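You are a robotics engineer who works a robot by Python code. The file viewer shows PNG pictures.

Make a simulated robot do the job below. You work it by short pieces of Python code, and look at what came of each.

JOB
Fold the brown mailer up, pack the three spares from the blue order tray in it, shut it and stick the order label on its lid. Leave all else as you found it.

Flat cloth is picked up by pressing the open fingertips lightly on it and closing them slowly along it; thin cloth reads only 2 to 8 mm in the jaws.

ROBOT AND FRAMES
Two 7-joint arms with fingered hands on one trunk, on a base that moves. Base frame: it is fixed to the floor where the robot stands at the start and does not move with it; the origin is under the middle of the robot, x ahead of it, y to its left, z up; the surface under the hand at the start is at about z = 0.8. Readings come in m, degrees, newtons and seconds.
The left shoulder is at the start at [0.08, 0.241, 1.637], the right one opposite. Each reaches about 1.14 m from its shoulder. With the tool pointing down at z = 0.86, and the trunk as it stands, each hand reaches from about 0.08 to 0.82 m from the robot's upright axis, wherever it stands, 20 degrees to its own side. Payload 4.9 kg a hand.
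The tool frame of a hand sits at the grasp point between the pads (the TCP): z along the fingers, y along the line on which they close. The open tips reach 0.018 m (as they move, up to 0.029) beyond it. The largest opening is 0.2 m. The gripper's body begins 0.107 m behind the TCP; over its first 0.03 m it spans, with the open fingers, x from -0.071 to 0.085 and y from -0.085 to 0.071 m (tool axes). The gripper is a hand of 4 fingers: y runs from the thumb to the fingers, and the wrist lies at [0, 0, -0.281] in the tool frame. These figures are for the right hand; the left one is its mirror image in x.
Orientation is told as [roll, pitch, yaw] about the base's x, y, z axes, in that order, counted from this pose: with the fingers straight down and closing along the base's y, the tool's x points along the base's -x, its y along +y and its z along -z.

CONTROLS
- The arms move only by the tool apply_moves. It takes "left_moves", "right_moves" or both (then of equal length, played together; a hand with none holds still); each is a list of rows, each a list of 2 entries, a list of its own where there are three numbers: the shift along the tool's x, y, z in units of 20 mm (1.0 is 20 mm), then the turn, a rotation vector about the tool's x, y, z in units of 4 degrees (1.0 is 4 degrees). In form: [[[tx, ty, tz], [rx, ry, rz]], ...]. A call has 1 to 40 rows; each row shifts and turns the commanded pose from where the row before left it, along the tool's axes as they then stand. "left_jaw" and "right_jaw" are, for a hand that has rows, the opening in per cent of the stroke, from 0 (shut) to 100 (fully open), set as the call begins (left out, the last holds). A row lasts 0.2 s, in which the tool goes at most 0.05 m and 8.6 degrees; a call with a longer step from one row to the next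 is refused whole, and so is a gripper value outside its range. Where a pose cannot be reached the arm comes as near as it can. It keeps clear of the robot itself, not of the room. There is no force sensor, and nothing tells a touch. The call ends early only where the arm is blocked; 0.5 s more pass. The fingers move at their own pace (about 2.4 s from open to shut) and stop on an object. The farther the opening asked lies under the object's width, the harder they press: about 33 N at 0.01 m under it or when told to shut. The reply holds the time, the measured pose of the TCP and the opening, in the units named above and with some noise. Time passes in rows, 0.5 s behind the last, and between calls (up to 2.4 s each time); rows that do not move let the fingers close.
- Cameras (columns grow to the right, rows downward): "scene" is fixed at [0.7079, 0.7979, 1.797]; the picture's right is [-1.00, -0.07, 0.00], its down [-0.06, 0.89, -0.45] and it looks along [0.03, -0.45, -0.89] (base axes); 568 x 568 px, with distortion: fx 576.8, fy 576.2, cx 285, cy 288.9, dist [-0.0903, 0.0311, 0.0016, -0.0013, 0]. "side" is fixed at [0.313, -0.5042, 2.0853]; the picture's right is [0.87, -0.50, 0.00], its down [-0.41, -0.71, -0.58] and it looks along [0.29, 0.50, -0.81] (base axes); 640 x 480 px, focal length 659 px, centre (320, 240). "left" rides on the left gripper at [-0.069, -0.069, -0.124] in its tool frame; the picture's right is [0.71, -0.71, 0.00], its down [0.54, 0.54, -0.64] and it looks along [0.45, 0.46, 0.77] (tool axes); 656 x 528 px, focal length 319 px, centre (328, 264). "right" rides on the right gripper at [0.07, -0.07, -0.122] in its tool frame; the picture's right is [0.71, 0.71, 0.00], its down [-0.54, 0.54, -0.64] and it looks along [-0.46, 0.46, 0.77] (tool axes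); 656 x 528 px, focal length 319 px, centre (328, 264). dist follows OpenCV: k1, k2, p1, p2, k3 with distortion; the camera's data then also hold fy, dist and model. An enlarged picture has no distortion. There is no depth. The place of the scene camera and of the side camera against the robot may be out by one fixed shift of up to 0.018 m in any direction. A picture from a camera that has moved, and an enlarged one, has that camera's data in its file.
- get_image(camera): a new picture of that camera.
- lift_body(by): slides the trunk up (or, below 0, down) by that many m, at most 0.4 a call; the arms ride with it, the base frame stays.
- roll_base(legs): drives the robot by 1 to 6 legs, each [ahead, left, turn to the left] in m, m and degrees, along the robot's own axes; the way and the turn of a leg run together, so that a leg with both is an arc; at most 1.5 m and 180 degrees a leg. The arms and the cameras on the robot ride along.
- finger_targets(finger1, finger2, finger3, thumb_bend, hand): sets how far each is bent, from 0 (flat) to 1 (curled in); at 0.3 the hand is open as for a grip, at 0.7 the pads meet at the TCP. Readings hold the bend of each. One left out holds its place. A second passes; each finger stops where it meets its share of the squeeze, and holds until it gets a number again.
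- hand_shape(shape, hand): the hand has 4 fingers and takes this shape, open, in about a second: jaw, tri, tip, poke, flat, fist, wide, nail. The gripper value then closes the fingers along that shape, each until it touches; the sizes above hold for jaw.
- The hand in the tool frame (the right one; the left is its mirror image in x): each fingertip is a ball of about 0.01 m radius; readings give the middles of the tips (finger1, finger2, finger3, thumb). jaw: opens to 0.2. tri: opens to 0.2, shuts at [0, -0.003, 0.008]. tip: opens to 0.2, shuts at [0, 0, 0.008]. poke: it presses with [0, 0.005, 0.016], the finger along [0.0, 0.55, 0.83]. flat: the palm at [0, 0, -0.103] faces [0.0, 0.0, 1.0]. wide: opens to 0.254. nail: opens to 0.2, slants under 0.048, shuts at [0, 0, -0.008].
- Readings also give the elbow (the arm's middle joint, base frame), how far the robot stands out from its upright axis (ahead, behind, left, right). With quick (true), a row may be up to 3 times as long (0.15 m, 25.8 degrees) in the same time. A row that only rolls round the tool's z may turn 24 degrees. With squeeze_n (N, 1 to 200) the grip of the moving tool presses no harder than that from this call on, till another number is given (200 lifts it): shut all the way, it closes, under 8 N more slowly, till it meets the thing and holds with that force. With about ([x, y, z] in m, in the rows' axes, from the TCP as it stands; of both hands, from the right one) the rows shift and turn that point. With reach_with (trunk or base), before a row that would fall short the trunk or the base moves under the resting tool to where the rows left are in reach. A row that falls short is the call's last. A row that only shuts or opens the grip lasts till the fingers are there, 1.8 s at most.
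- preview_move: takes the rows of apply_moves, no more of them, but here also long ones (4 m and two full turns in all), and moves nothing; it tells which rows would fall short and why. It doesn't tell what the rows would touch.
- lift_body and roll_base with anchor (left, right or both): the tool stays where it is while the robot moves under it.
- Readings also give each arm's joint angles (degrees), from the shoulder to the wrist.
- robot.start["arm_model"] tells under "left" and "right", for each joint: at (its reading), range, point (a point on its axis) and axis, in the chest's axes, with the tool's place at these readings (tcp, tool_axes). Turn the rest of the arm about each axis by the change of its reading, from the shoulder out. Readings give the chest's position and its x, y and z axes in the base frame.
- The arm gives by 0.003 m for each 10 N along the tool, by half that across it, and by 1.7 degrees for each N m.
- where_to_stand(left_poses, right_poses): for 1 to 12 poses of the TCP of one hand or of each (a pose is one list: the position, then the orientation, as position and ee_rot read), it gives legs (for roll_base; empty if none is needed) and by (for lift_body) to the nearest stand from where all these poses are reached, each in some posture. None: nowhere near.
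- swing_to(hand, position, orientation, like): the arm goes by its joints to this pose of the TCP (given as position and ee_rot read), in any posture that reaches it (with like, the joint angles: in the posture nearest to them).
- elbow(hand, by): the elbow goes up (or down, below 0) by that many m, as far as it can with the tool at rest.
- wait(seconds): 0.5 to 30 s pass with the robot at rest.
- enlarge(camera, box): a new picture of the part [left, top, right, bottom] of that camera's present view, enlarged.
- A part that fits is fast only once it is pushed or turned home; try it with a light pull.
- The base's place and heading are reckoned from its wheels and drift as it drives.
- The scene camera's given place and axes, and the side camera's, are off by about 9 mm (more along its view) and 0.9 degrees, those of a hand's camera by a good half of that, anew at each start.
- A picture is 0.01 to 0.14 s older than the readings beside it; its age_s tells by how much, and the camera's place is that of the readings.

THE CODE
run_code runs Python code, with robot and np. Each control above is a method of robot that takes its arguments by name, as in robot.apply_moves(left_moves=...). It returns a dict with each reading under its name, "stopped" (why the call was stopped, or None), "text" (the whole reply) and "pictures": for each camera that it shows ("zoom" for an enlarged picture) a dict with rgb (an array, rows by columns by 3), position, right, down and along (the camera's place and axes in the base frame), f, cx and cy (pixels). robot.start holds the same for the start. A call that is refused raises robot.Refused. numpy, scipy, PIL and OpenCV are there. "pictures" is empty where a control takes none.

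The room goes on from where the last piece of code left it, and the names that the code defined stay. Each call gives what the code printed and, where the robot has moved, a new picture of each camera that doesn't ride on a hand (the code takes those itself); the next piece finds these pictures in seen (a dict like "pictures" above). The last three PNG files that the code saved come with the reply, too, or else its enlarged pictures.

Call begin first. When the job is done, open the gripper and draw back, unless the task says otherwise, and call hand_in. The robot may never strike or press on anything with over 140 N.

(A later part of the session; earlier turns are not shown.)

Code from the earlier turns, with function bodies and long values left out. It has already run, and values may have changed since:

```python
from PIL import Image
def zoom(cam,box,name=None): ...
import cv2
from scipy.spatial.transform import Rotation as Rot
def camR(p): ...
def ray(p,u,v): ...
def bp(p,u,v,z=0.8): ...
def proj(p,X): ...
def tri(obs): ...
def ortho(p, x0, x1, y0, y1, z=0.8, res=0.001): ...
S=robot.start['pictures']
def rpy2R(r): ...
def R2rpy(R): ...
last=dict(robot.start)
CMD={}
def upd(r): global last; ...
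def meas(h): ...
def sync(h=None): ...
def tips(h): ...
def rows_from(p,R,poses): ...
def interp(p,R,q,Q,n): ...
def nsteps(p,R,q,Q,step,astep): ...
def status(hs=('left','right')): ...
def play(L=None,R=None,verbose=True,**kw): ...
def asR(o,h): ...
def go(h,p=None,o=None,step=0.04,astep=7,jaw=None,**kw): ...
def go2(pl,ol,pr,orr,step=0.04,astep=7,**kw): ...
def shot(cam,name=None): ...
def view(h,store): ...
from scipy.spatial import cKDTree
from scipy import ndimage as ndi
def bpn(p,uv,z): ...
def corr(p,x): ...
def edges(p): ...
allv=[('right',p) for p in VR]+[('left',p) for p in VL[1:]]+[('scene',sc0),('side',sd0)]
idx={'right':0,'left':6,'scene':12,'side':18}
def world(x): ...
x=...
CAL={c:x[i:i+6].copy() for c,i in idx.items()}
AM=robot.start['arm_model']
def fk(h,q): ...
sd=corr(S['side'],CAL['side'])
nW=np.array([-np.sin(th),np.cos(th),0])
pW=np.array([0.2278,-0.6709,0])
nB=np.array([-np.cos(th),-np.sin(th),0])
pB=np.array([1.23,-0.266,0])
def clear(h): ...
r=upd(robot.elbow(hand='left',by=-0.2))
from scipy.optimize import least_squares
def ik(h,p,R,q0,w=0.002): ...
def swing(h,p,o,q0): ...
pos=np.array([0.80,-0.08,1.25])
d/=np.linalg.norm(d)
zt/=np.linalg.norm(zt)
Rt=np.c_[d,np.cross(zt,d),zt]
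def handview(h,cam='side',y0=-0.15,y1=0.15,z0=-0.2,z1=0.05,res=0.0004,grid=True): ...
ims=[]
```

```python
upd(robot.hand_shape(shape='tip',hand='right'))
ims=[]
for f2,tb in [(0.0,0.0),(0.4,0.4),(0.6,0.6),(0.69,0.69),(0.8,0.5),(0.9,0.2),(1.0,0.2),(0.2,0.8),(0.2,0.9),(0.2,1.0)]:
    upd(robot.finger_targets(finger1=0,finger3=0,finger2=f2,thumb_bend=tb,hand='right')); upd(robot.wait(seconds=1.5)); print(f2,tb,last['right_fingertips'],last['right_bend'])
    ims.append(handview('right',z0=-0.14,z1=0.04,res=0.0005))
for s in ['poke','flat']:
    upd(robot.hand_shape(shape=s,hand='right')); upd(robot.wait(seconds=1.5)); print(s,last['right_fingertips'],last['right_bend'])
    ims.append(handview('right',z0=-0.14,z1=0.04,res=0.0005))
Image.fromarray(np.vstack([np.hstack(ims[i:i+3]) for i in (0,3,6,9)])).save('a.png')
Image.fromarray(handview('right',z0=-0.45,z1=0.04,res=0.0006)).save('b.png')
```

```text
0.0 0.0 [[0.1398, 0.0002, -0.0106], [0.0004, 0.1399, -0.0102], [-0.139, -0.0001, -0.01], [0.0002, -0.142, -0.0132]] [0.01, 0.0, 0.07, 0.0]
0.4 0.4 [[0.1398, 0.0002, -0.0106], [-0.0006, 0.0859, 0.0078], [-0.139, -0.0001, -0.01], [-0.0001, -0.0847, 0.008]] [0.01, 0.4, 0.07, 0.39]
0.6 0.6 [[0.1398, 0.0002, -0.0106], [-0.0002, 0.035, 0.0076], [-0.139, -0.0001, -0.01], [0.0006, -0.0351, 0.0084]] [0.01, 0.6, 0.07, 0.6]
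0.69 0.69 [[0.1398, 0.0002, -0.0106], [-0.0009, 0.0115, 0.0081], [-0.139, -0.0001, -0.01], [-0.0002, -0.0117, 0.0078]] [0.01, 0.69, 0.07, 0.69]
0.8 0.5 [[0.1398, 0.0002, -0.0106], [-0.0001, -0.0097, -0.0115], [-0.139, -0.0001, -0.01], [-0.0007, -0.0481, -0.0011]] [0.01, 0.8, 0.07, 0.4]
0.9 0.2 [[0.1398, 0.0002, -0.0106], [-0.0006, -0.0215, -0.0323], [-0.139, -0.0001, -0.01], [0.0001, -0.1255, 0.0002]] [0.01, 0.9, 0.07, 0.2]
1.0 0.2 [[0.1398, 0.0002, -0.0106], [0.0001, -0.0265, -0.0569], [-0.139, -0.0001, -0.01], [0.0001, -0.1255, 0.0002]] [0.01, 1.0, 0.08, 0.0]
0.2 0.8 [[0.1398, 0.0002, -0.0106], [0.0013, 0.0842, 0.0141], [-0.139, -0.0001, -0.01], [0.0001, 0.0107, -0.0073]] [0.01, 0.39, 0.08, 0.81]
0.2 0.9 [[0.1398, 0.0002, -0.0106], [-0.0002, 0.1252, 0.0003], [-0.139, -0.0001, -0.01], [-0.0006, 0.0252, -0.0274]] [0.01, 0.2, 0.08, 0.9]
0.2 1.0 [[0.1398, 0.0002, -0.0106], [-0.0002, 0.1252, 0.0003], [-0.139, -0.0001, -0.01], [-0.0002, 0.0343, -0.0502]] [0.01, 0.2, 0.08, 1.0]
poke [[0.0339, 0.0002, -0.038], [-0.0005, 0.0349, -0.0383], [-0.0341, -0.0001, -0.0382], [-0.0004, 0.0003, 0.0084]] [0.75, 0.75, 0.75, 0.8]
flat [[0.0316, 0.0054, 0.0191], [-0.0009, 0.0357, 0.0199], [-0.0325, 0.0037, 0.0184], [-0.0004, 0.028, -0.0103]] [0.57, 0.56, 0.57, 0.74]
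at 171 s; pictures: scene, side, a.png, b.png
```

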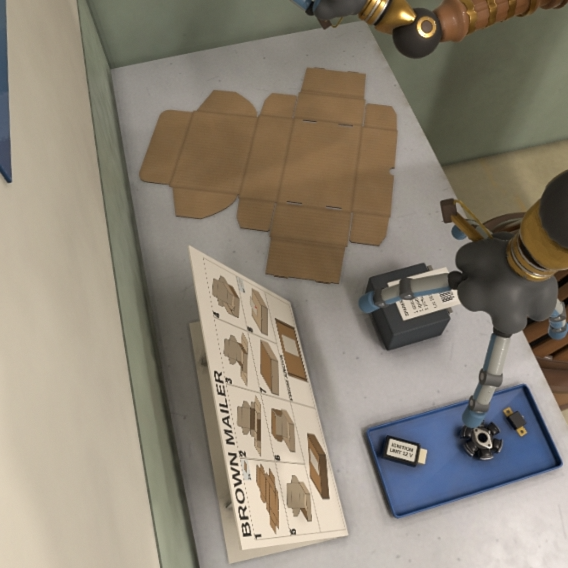

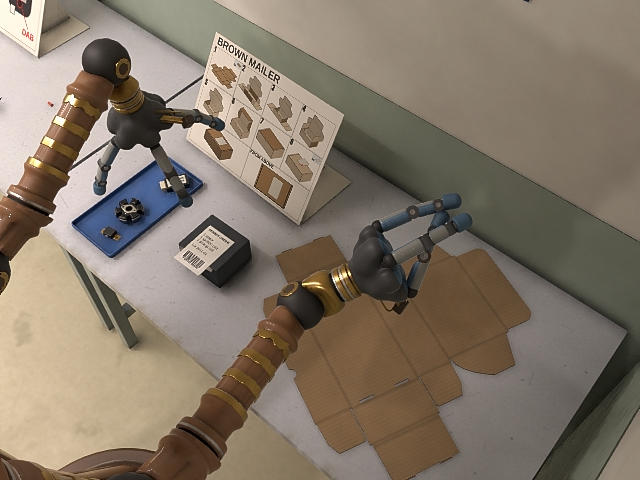

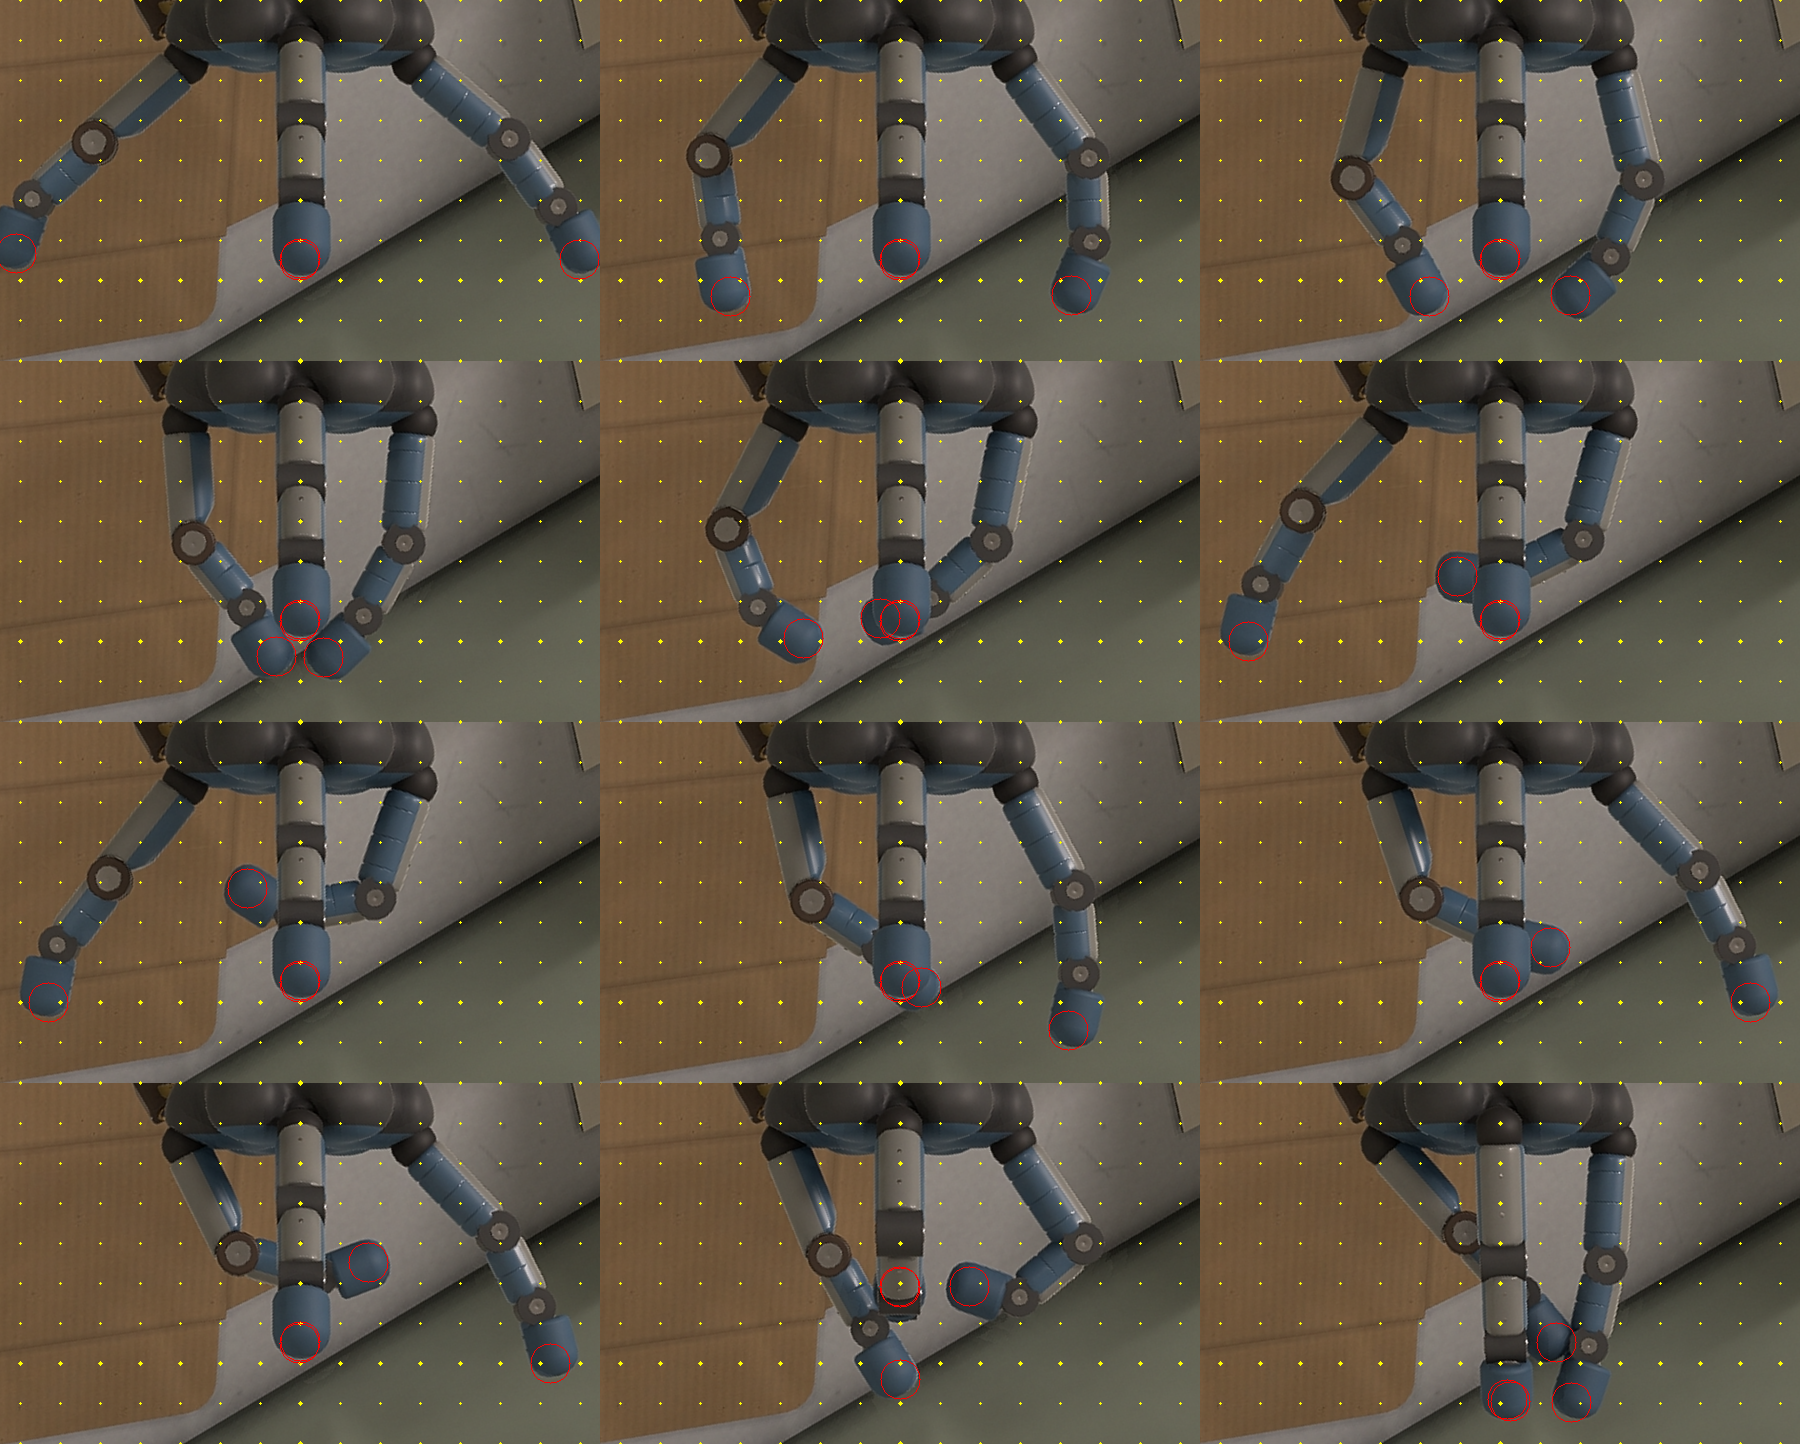

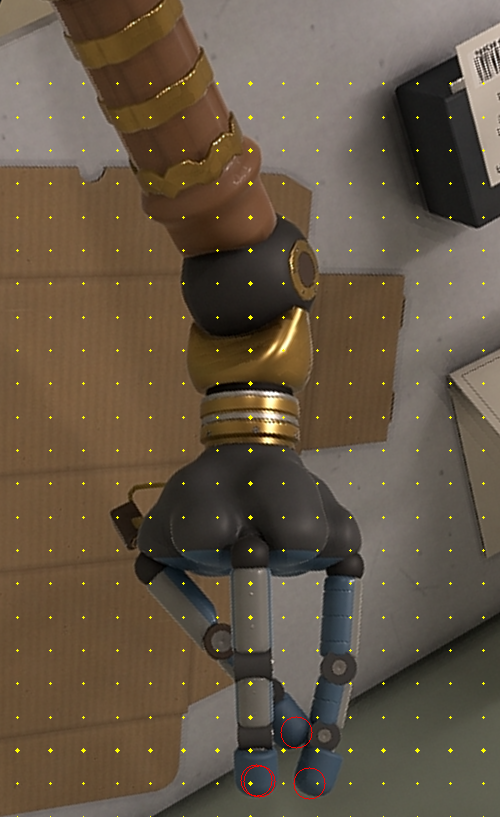

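```python
upd(robot.hand_shape(shape='poke',hand='right'))
go('right',[0.62,-0.3,1.15],[0,-60,0]); go('right',[0.55,-0.36,1.02],[0,-25,0]); clear('right')
def Rz(a): return Rot.from_euler('z',a,degrees=True).as_matrix()
def Ry(a): return Rot.from_euler('y',a,degrees=True).as_matrix()
def Rx(a): return Rot.from_euler('x',a,degrees=True).as_matrix()
ZT=0.796
BOX={'c':np.array([0.697,-0.003,ZT]),'a':-4.7}
def B2W(X): return BOX['c']+np.asarray(X,float)@Rz(BOX['a']).T
def W2B(X): return (np.asarray(X,float)-BOX['c'])@Rz(BOX['a'])
def boxzoom(cam,lo,hi):
    base=corr(S[cam],CAL[cam]); cs=proj(base,B2W([[a,b,c] for a in (lo[0],hi[0]) for b in (lo[1],hi[1]) for c in (lo[2],hi[2])]))
    H,W=base['rgb'].shape[:2]
    box=[max(0,int(cs[:,0].min())),max(0,int(cs[:,1].min())),min(W,int(cs[:,0].max())+1),min(H,int(cs[:,1].max())+1)]
    return corr(zoom(cam,box),CAL[cam])
def bortho(p,u0,u1,v0,v1,w=0.002,res=0.0004,grid=0.02):
    us=np.arange(u1,u0,-res); vs=np.arange(v1,v0,-res); U,V=np.meshgrid(us,vs,indexing='ij')
    uv=proj(p,B2W(np.c_[U.ravel(),V.ravel(),np.full(U.size,w)])).reshape(*U.shape,2).astype(np.float32)
    im=cv2.remap(p['rgb'],uv[...,0],uv[...,1],cv2.INTER_CUBIC)
    if grid:
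        for u in np.arange(-0.6,0.6,grid):
            for v in np.arange(-0.6,0.6,grid):
                cv2.circle(im,(int(round((v1-v)/res)),int(round((u1-u)/res))),2 if (abs(u)<1e-6 or abs(v)<1e-6) else 1,(0,255,255),-1)
    return im
def mosaic(cam,u0,u1,v0,v1,nu,nv,**kw):
    ue=np.linspace(u1,u0,nu+1); ve=np.linspace(v1,v0,nv+1); rows=[]
    for i in range(nu):
        ims=[bortho(boxzoom(cam,(ue[i+1],ve[j+1],0),(ue[i],ve[j],0.003)),ue[i+1]+1e-9,ue[i],ve[j+1]+1e-9,ve[j],**kw) for j in range(nv)]
        rows.append(np.hstack(ims))
    return np.vstack(rows)
M=mosaic('scene',-0.18,0.42,-0.32,0.32,3,4)
Image.fromarray(M).save('a.png'); print(M.shape)
```

```text
right p [ 0.6225 -0.3007  1.1468] rpy [0.1, -60.2, -0.1] err mm [ 2.5 -0.7 -3.2] deg [ 0.  -0.2 -0. ] w 0.0
right p [ 0.5492 -0.3598  1.0192] rpy [0.3, -25.1, 0.1] err mm [-0.8  0.2 -0.8] deg [ 0.3 -0.1  0.2] w 0.0
right elbow [ 0.0235 -0.3056  1.1961] wall clr elbow 0.412 wrist 0.225 q [-30.7, -14.4, 41.3, 117.8, 13.3, -81.6, -96.9]
(1500, 1600, 3)
at 177 s; pictures: scene, side, a.png
```

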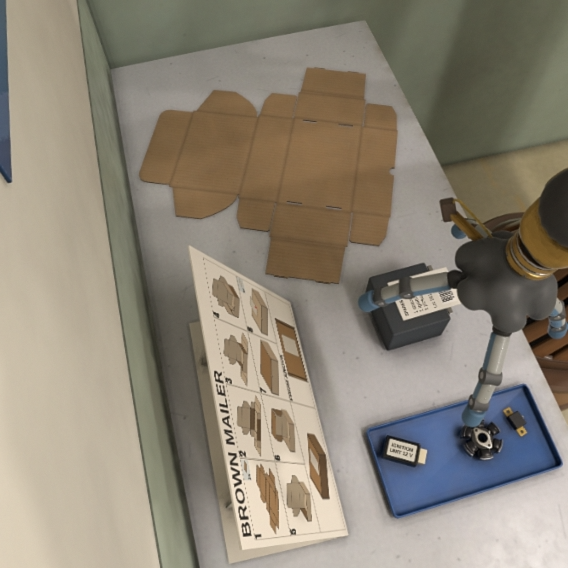

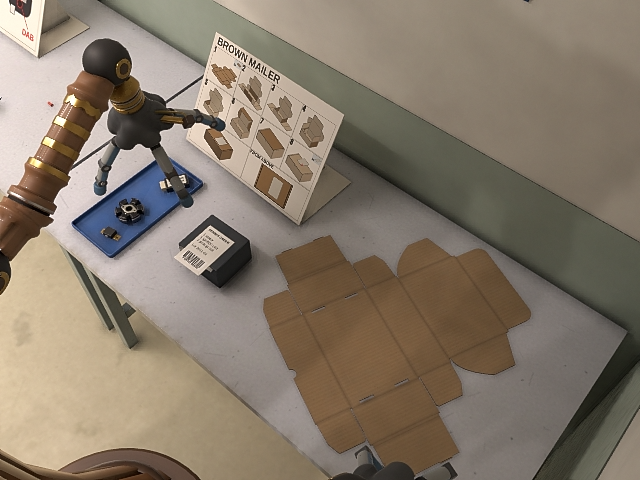

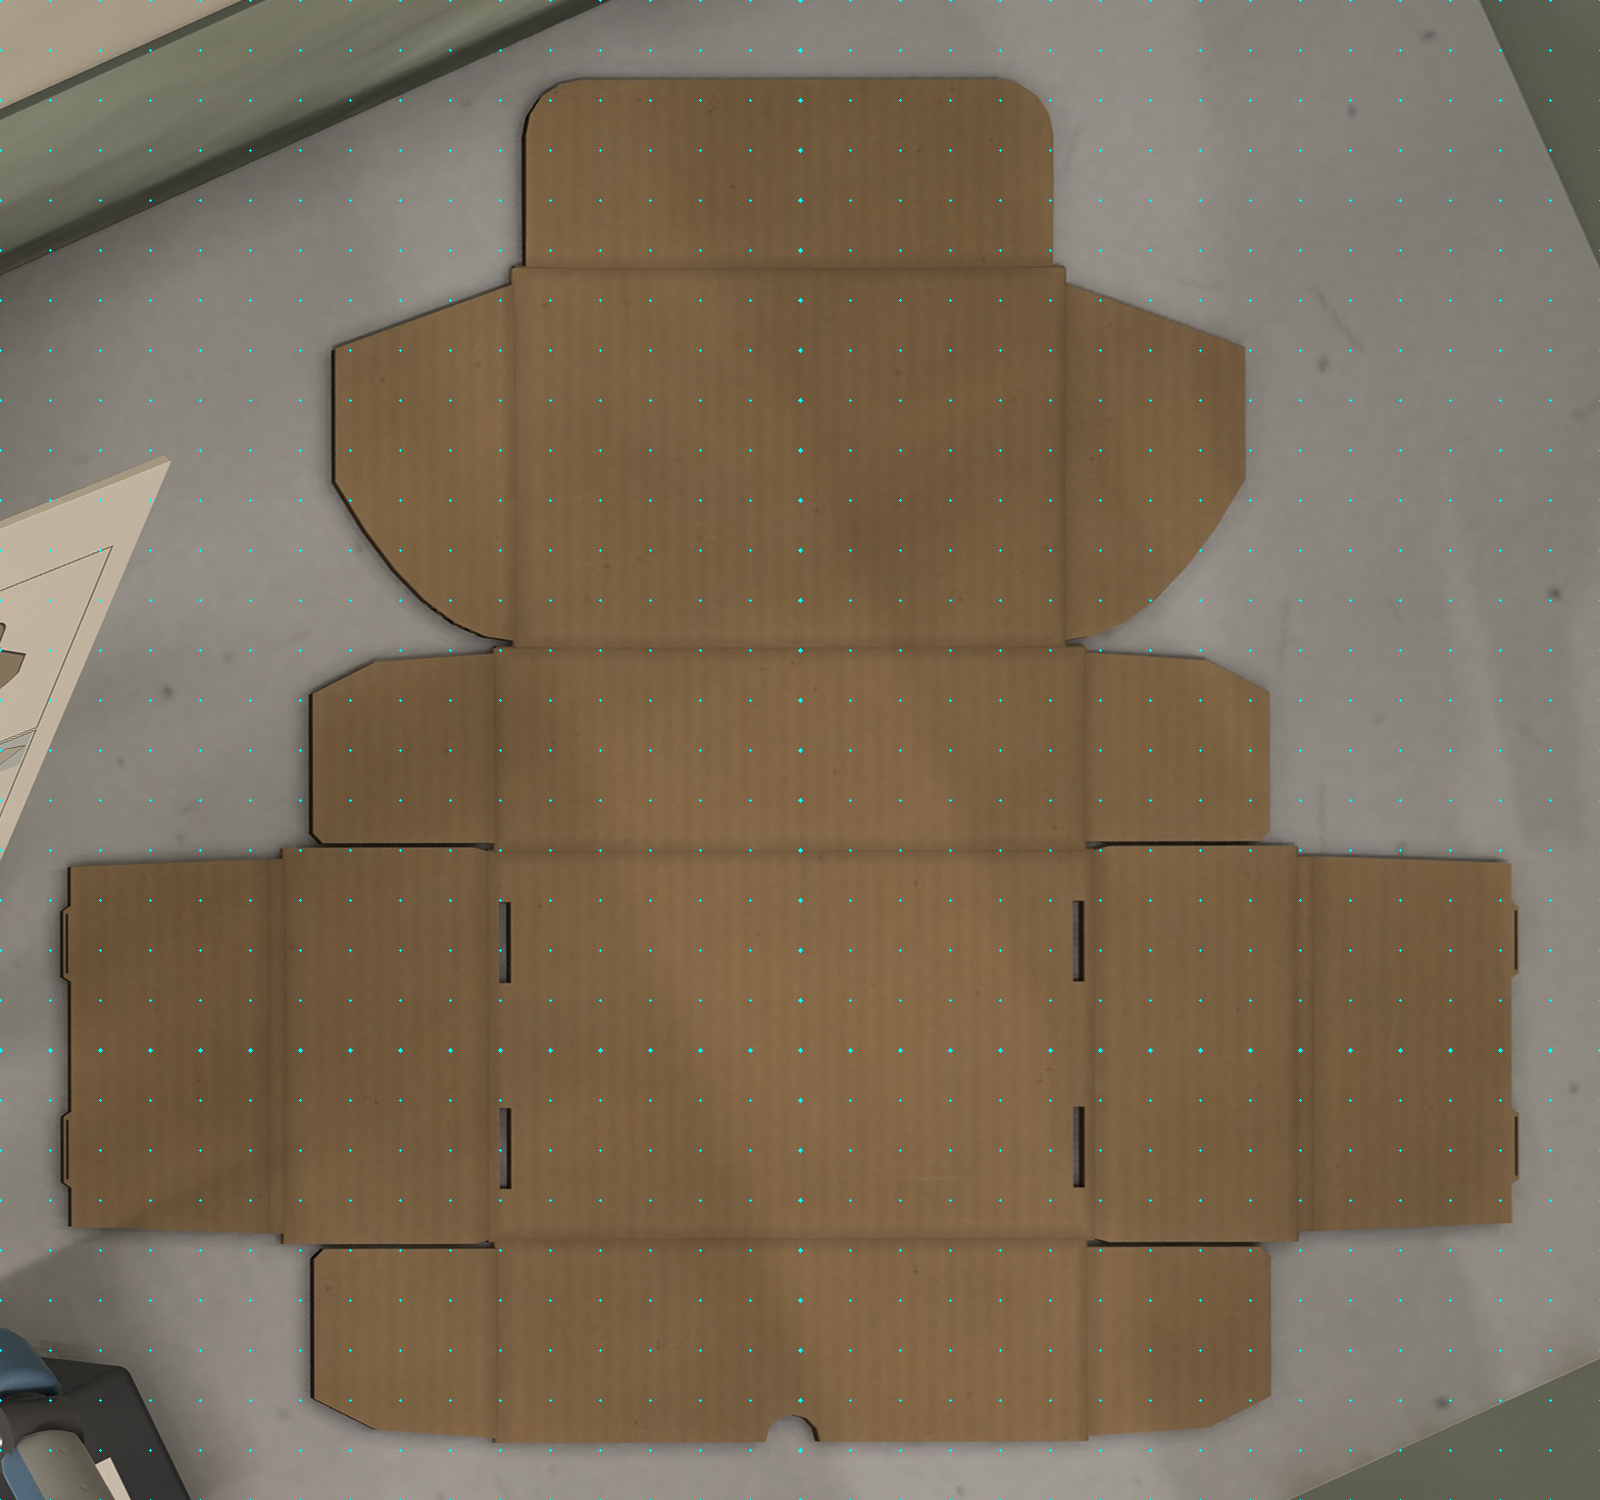

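```python
BOX['c']=B2W([0.002,0.0032,0]); BOX['a']=-4.5
print(BOX)
def touch(h,p,z0,z1,fi,dz=0.001,stop=0.002):
    out=[]
    for z in np.arange(z0,z1,-dz):
        go(h,[p[0],p[1],z],verbose=False); t=tips(h)[fi]; m=meas(h)[0]
        out.append((z,m[2],t[2])); print('cmd %.4f tcp %.4f tip %.4f'%(z,m[2],t[2]),last[h+'_fingertips'][fi])
        if len(out)>1 and (t[2]-z)-(out[0][2]-out[0][0])>stop: break
    return out
go('right',[0.58,-0.29,0.9],[0,0,0]); go('right',[0.58,-0.29,0.83]); clear('right')
o=touch('right',[0.58,-0.29],0.824,0.80,3,stop=0.003)
go('right',[0.58,-0.29,0.86])
```

```text
{'c': array([0.6993, 0.    , 0.796 ]), 'a': -4.5}
right p [ 0.5805 -0.2873  0.8985] rpy [0.0, 0.1, 0.1] err mm [ 0.5  2.7 -1.5] deg [-0.   0.1  0.1] w 0.0
right p [ 0.5825 -0.2871  0.8295] rpy [0.0, 0.0, 0.1] err mm [ 2.5  2.9 -0.5] deg [0.  0.  0.1] w 0.0
right elbow [ 0.1804 -0.2137  1.1992] wall clr elbow 0.447 wrist 0.245 q [-29.2, 8.8, 41.0, 76.8, -5.8, -83.4, -100.9]
cmd 0.8240 tcp 0.8243 tip 0.8166 [0.0008, 0.0004, 0.0077]
cmd 0.8230 tcp 0.8230 tip 0.8153 [0.0008, 0.0004, 0.0077]
cmd 0.8220 tcp 0.8212 tip 0.8135 [0.0008, 0.0004, 0.0077]
cmd 0.8210 tcp 0.8207 tip 0.8130 [0.0008, 0.0004, 0.0077]
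cmd 0.8200 tcp 0.8204 tip 0.8127 [0.0008, 0.0004, 0.0077]
cmd 0.8190 tcp 0.8200 tip 0.8123 [0.0008, 0.0004, 0.0077]
cmd 0.8180 tcp 0.8199 tip 0.8122 [0.0008, 0.0004, 0.0077]
cmd 0.8170 tcp 0.8197 tip 0.8120 [0.0008, 0.0004, 0.0077]
cmd 0.8160 tcp 0.8179 tip 0.8109 [-0.0005, 0.001, 0.007]
cmd 0.8150 tcp 0.8182 tip 0.8112 [-0.0005, 0.001, 0.007]
right p [ 0.5776 -0.2904  0.8623] rpy [0.0, 0.0, 0.1] err mm [-2.4 -0.4  2.3] deg [0.  0.  0.1] w 0.0
at 187 s; pictures: scene, side
```

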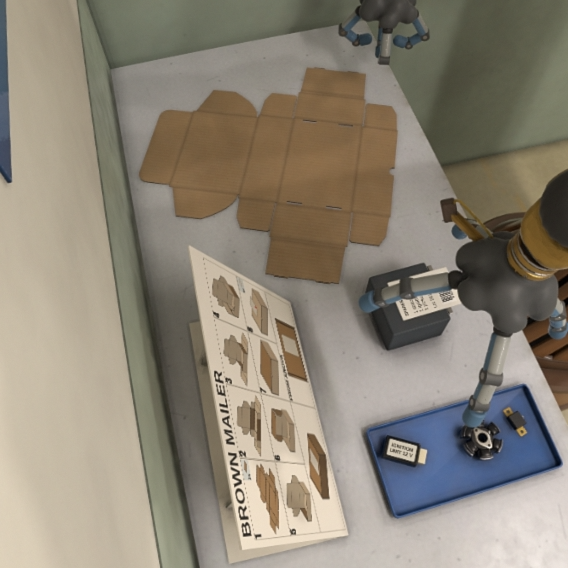

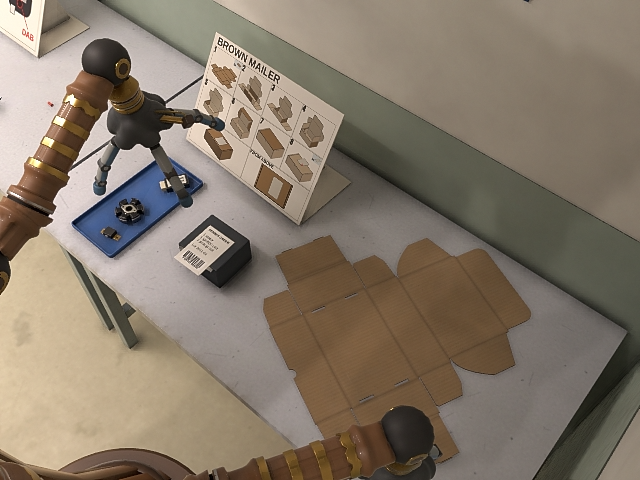

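```python
ZT=0.800
x[24]=0.8015
for it,thr in enumerate([0.008,0.005,0.004,0.003]):
    Wd=world(x); M=[]
    for j in [1,2,3,6,len(allv)-2]:
        T=cKDTree(Wd[j]); 
        tg=np.gradient(ndi.gaussian_filter1d(Wd[j],2,axis=0),axis=0); tg/=np.linalg.norm(tg,axis=1)[:,None]+1e-12; nr=np.c_[-tg[:,1],tg[:,0]]
        for i in range(len(allv)):
            if i==j: continue
            ii=np.arange(0,len(Wd[i]),5); d,k=T.query(Wd[i][ii]); ok=d<thr
            M.append((i,j,ii[ok],k[ok],nr[k[ok]]))
    def res(y):
        xx=np.r_[y,0.8015]; Wd=world(xx)
        r=[((Wd[i][a]-Wd[j][b])*n).sum(1)/0.001 for i,j,a,b,n in M]
        sig=np.r_[[.004]*3,[.008]*3,[.004]*3,[.008]*3,[.015]*3,[.015]*3,[.015]*3,[.015]*3]
        return np.concatenate(r+[xx[:24]/sig*3])
    s=least_squares(res,x[:24],loss='soft_l1',x_scale=0.01); x[:24]=s.x
    print(it,np.sqrt(np.mean(s.fun**2)))
print(x[:24].reshape(4,6))
CAL_old=CAL; CAL={c:x[i:i+6].copy() for c,i in idx.items()}
BOX['c'][2]=ZT
go('right',[0.56,-0.3,0.95],[0,-15,0]); upd(robot.wait(seconds=1)); status()
def mark(p,X,col=(255,0,0),r=0.01,im=None):
    im=p['rgb'].copy() if im is None else im
    for Xi in np.atleast_2d(X):
        u,v=proj(p,Xi)[0]; d=(Xi-p['position'])@p['along']
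        if d>0: cv2.circle(im,(int(round(u*8)),int(round(v*8))),int(8*r*p['f']/d),col,1,cv2.LINE_AA,3)
    return im
def zoomat(cam,X,half=0.06):
    base=corr(S[cam],CAL[cam]); u,v=proj(base,X)[0]; d=(np.array(X)-base['position'])@base['along']; s=half*base['f']/d
    H,W=base['rgb'].shape[:2]
    return corr(zoom(cam,[max(0,int(u-s)),max(0,int(v-s)),min(W,int(u+s)+1),min(H,int(v+s)+1)]),CAL[cam])
def hshot(h): return corr(shot(h),CAL[h])
def save(name,*ims,H=None):
    H=H or max(i.shape[0] for i in ims)
    Image.fromarray(np.hstack([cv2.resize(i,(int(i.shape[1]*H/i.shape[0]),H),interpolation=cv2.INTER_CUBIC) if i.shape[0]!=H else i for i in ims])).save(name)
a=zoomat('scene',tips('right')[3],0.1); b=zoomat('side',tips('left').mean(0),0.18); c=zoomat('scene',tips('left').mean(0),0.18)
save('a.png',mark(a,tips('right')),mark(b,tips('left')),mark(c,tips('left')))
save('b.png',mark(hshot('right'),tips('right')),mark(hshot('left'),tips('left')))
save('c.png',bortho(boxzoom('scene',(-0.17,-0.2,0),(0.17,0.2,0)),-0.17,0.17,-0.2,0.2,res=0.0005),bortho(boxzoom('side',(-0.17,-0.2,0),(0.17,0.2,0)),-0.17,0.17,-0.2,0.2,res=0.0005))
```

```text
0 1.2608808962142377
1 1.1883544976189375
2 1.1505591059247855
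3 1.073566336951173
[[ 0.0069  0.008   0.0089 -0.0006 -0.0001  0.0018]
 [-0.0019 -0.0058  0.001  -0.0134  0.0051 -0.0025]
 [ 0.0047  0.0147  0.0086 -0.0007 -0.0148  0.0009]
 [-0.0146  0.0043  0.0026 -0.0015  0.01   -0.0032]]
right p [ 0.5592 -0.3018  0.952 ] rpy [-0.1, -14.8, -0.2] err mm [-0.8 -1.8  2. ] deg [-0.1  0.2 -0.2] w 0.0
left p [0.4898 0.4702 1.0502] rpy [-0.1, -9.9, 0.1] err mm [-0.2  0.2  0.2] deg [-0.1  0.1  0.1] w 0.2539
right p [ 0.5594 -0.3016  0.952 ] rpy [0.2, -14.9, -0.1] err mm [-0.6 -1.6  2. ] deg [ 0.2  0.1 -0. ] w 0.0
at 189 s; pictures: scene, side, a.png, b.png, c.png
```

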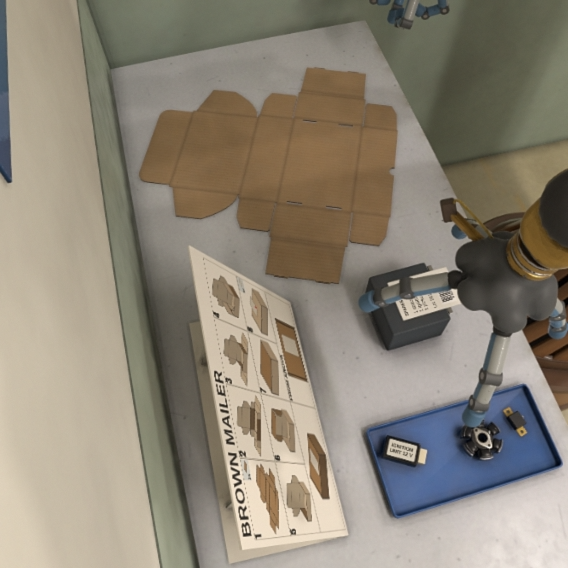

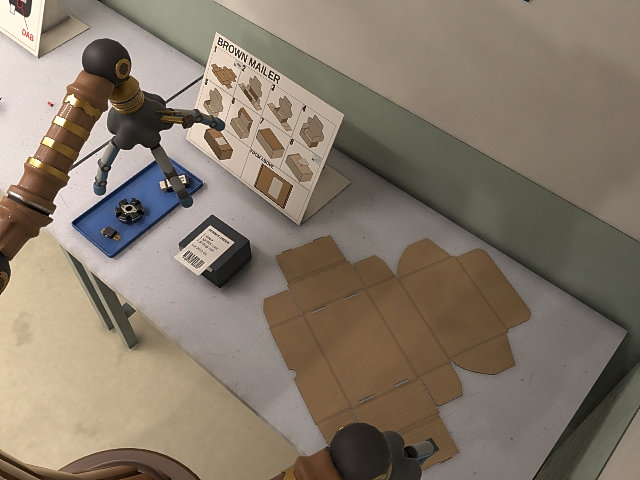

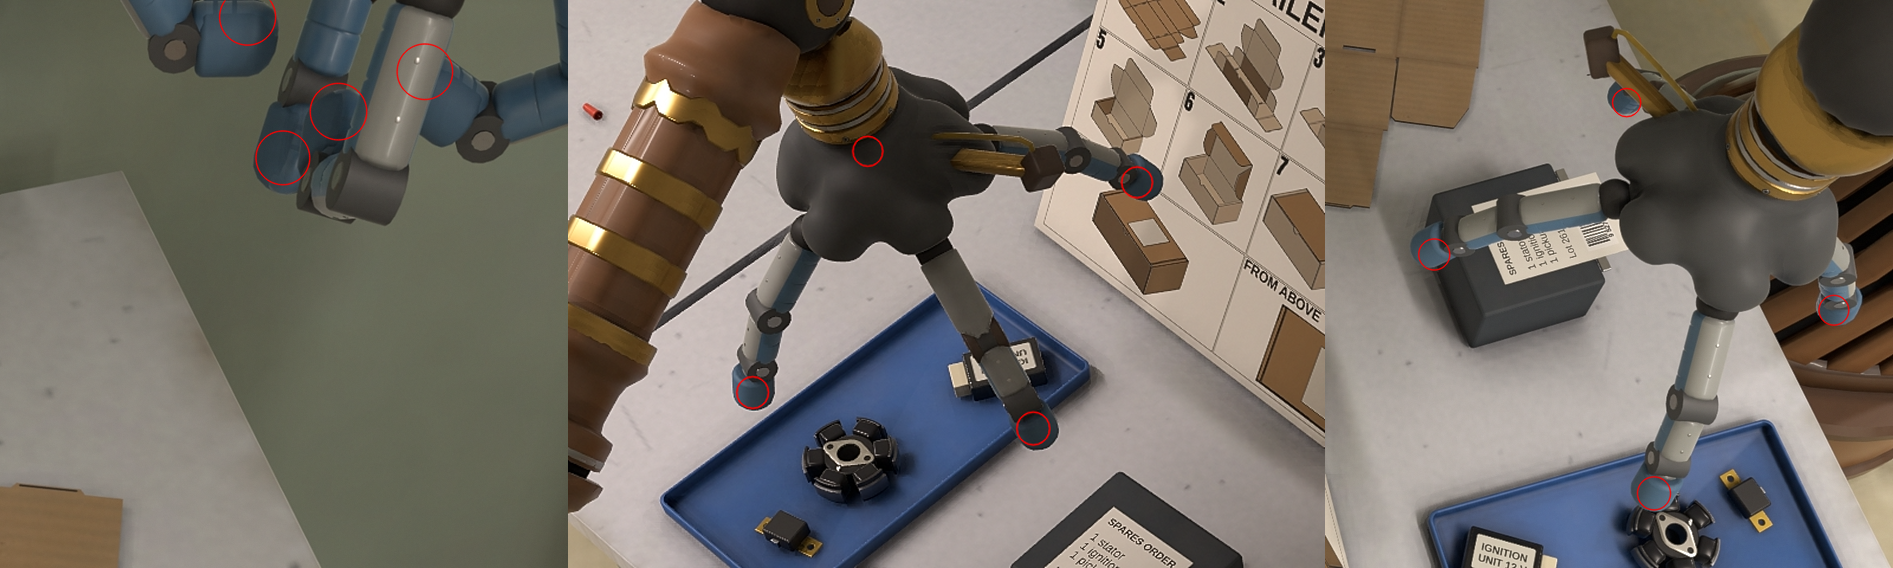

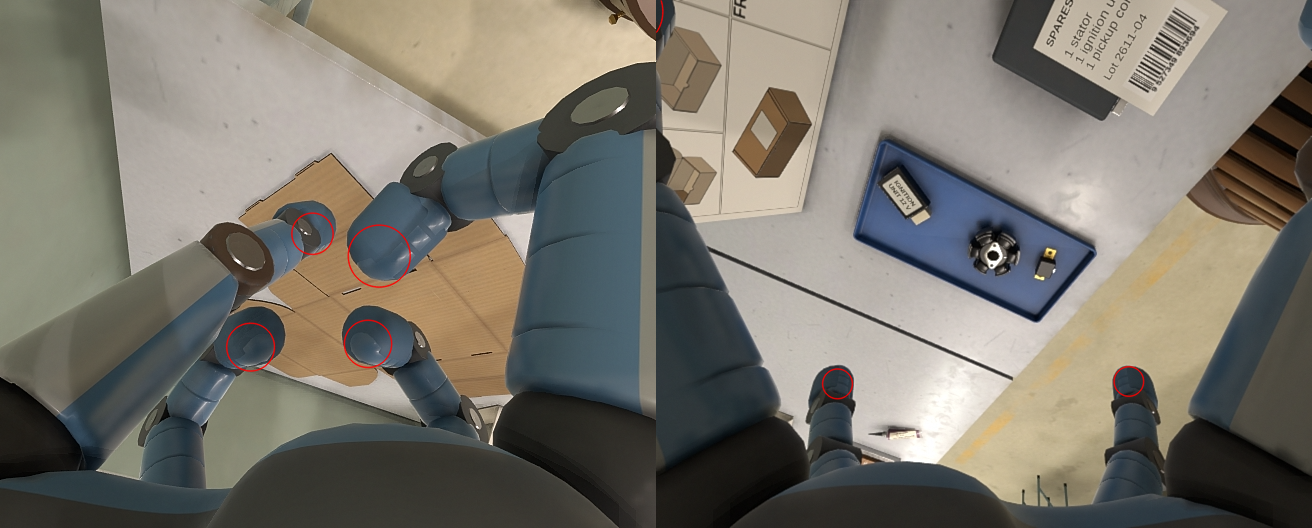

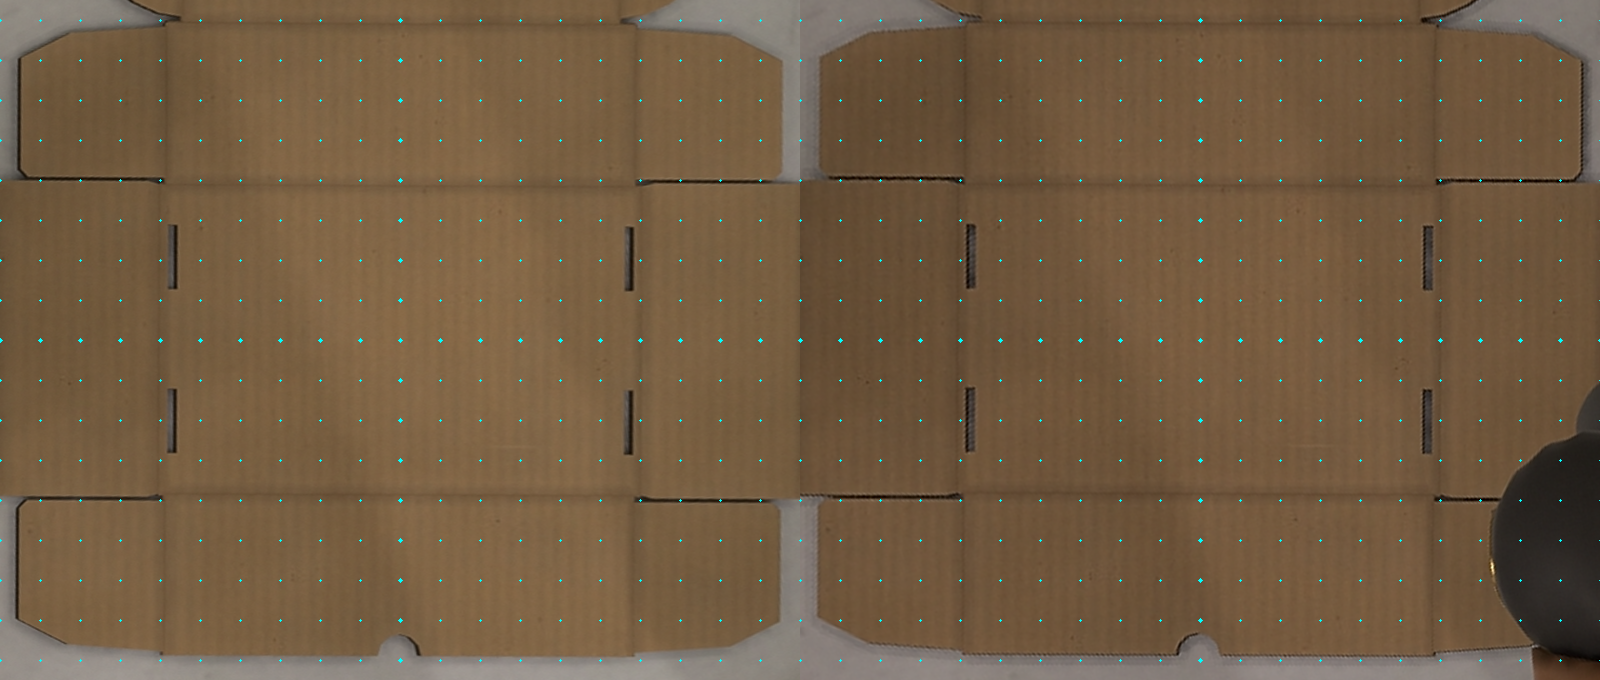

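```python
BOX['c']=np.array([0.6998,0.0,ZT]); BOX['a']=-4.7
FU,FV=0.0775,0.120
PAN={}
def addp(n,par,hp,d,poly): PAN[n]=dict(par=par,hp=np.array([hp[0],hp[1],0.001]),d=np.array([d[0],d[1],0.]),poly=np.c_[np.array(poly,float),np.full(len(poly),0.001)])
addp('floor',None,(0,0),(1,0),[(-FU,-FV),(FU,-FV),(FU,FV),(-FU,FV)])
addp('front','floor',(-FU,0),(-1,0),[(-FU,-.1175),(-FU,.1175),(-.1575,.1175),(-.1575,-.1175)])
addp('back','floor',(FU,0),(1,0),[(FU,-.1175),(FU,.1175),(.1585,.1175),(.1585,-.1175)])
addp('lid','back',(.1585,0),(1,0),[(.1585,-.1095),(.1585,.1095),(.3095,.1095),(.3095,-.1095)])
addp('tuck','lid',(.3095,0),(1,0),[(.3095,-.105),(.3095,.105),(.363,.105),(.378,.099),(.385,.084),(.385,-.084),(.378,-.099),(.363,-.105)])
for s,n in ((1,'L'),(-1,'R')):
    addp('fear'+n,'front',(0,s*.1175),(0,s),[(-.0805,s*.1175),(-.0805,s*.187),(-.084,s*.1905),(-.139,s*.1905),(-.152,s*.166),(-.155,s*.1175)])
    addp('bear'+n,'back',(0,s*.1175),(0,s),[(.0805,s*.1175),(.0805,s*.187),(.084,s*.1905),(.14,s*.1905),(.153,s*.166),(.156,s*.1175)])
    addp('flap'+n,'lid',(0,s*.1095),(0,s),[(.161,s*.1095),(.164,s*.124),(.175,s*.141),(.197,s*.163),(.225,s*.181),(.277,s*.181),(.303,s*.1095)])
    addp('side'+n,'floor',(0,s*FV),(0,s),[(-.0785,s*FV),(.0785,s*FV),(.0785,s*.202),(-.0785,s*.202)])
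    addp('strip'+n,'side'+n,(0,s*.202),(0,s),[(-.075,s*.202),(.075,s*.202),(.075,s*.2075),(-.075,s*.2075)])
    addp('inner'+n,'strip'+n,(0,s*.2075),(0,s),[(-.0745,s*.2075),(.0745,s*.2075),(.0715,s*.287),(-.0715,s*.287)])
ANG={n:0. for n in PAN}
def panT(n,A):
    P=PAN[n]
    if P['par'] is None: return np.eye(3),np.zeros(3)
    Rp,tp=panT(P['par'],A); ax=np.cross(P['d'],[0,0,1.]); Rm=Rot.from_rotvec(ax*np.radians(A[n])).as_matrix()
    return Rp@Rm,Rp@(P['hp']-Rm@P['hp'])+tp
def panpt(n,uvw,A=None):
    Rm,t=panT(n,A or ANG); return np.asarray(uvw,float)@Rm.T+t
def polys(A=None): return {n:B2W(panpt(n,PAN[n]['poly'],A)) for n in PAN}
def overlay(p,A=None,names=None,im=None,col=(0,255,0)):
    im=p['rgb'].copy() if im is None else im
    for n,P in polys(A).items():
        if names and n not in names: continue
        if (((P-p['position'])@p['along'])<0.02).any(): continue
        cv2.polylines(im,[np.round(proj(p,P)*8).astype(np.int32)],True,col,1,cv2.LINE_AA,3)
    return im
FB=np.array([0,.1,.2,.3,.4,.5,.6,.7,.8,.9,1.])
FJ=np.array([[.105,-.07,.129,-.036,.14,-.01],[.105,-.07,.128,-.036,.1385,-.01],[.1,-.065,.119,-.028,.125,0],[.094,-.059,.107,-.019,.11,.008],[.094,-.061,.094,-.019,.085,.008],[.086,-.056,.074,-.016,.06,.008],[.073,-.05,.053,-.014,.035,.008],[.052,-.049,.03,-.013,.0105,.008],[.046,-.05,.016,-.021,-.01,-.01],[.041,-.05,.003,-.033,-.022,-.031],[.037,-.052,-.003,-.044,-.028,-.055]])
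def fj(b): return np.array([np.interp(b,FB,FJ[:,k]) for k in range(6)])
def fdirs(h): s=1 if h=='right' else -1; return np.array([[s,0,0],[0,1,0],[-s,0,0],[0,-1,0]],float)
SH={'poke':[[.092,-.06,.06,-.033,.034,-.038]]*3+[[.035,-.055,.015,-.017,0,.008]],
    'flat':[[.053,-.049,.044,-.008,.032,.019]]*3+[[.018,-.065,-.01,-.035,-.027,-.01]],
    'nail':[[.108,-.072,.134,-.04,.146,-.013],[.081,-.053,.059,-.019,.034,-.008]]*2}
def hand_sph(h,shape):
    J=SH[shape] if isinstance(shape,str) else [fj(b) if np.isscalar(b) else b for b in shape]
    out=[];lab=[]
    for i,(d,j) in enumerate(zip(fdirs(h),J)):
        c=[d*r+[0,0,z] for r,z in [(.057,-.11),j[0:2],j[2:4],j[4:6]]]
        for k,n in enumerate((6,4,3)):
            for t in np.arange(n)/n: out.append(np.r_[c[k]+(c[k+1]-c[k])*t,0.0115]); lab.append('f%d.%d'%(i,k))
        out.append(np.r_[c[3],0.011]); lab.append('f%d.tip'%i)
    for a in np.radians(np.arange(0,360,30)): out.append([.048*np.cos(a),.048*np.sin(a),-.128,.024]); lab.append('palm')
    for z,r in [(-.14,.037),(-.165,.04),(-.2,.033),(-.235,.038),(-.281,.045)]: out.append([0,0,z,r]); lab.append('wrist')
    out.append([0.075*(1 if h=='right' else -1),-.075,-.132,.018]); lab.append('cam')
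    return np.array(out,float),lab
def hs_world(h,shape,p,R):
    s,lab=hand_sph(h,shape); return p+s[:,:3]@R.T,s[:,3],lab
def poly_dist(P,X):
    n=np.cross(P[1]-P[0],P[2]-P[1]); n/=np.linalg.norm(n); d=(X-P[0])@n; Y=X-np.outer(d,n)
    ins=np.ones(len(X),bool); best=np.full(len(X),9.)
    for a,b in zip(P,np.roll(P,-1,0)):
        e=b-a; ins&=(np.cross(e,Y-a)@n>=0); t=np.clip((X-a)@e/(e@e),0,1); best=np.minimum(best,np.linalg.norm(X-a-np.outer(t,e),axis=1))
    return np.where(ins,np.abs(d),best)
def check(h,shape,p,R,A=None,thr=0.006,other=None,skip=()):
    X,r,lab=hs_world(h,shape,np.array(p),R); out={}
    def add(n,d):
        for i in np.where(d<thr)[0]:
            k=(n,lab[i]); out[k]=min(out.get(k,9),d[i])
    for n,P in polys(A).items():
        if n not in skip: add(n,poly_dist(P,X)-r-0.001)
    add('table',X[:,2]-r-ZT); add('rwall',(X-pW)@nW-r-0.02); add('bwall',(X-pB)@nB-r-0.02)
    for n,P in OBST.items(): add(n,poly_dist(P,X)-r-0.012)
    if other is not None:
        Y,r2,l2=hs_world(*other); D=np.linalg.norm(X[:,None]-Y[None],axis=2)-r[:,None]-r2[None]; add('hand',D.min(1)-0.01)
    return ' '.join('%s/%s:%.0f'%(k[0],k[1],v*1000) for k,v in out.items())
OBST={'card':np.array([[0.6197,0.7443,0.8],[0.7299,0.3423,0.8],[0.885,0.3866,1.0626],[0.761,0.7855,1.0604]])}
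sc=corr(seen['scene'],CAL['scene']); sd=corr(seen['side'],CAL['side'])
a=zoomat('scene',[0.53,0.35,0.87],0.11); b=zoomat('side',[0.53,0.35,0.87],0.11)
PA,PB=a,b
save('a.png',a['rgb'],b['rgb'],H=568)
a=boxzoom('scene',(-0.16,-0.29,0),(0.39,0.29,0.0)); b=boxzoom('side',(-0.16,-0.29,0),(0.39,0.29,0.0))
save('b.png',overlay(a),overlay(b))
```

```text
at 189 s; pictures: a.png, b.png
```

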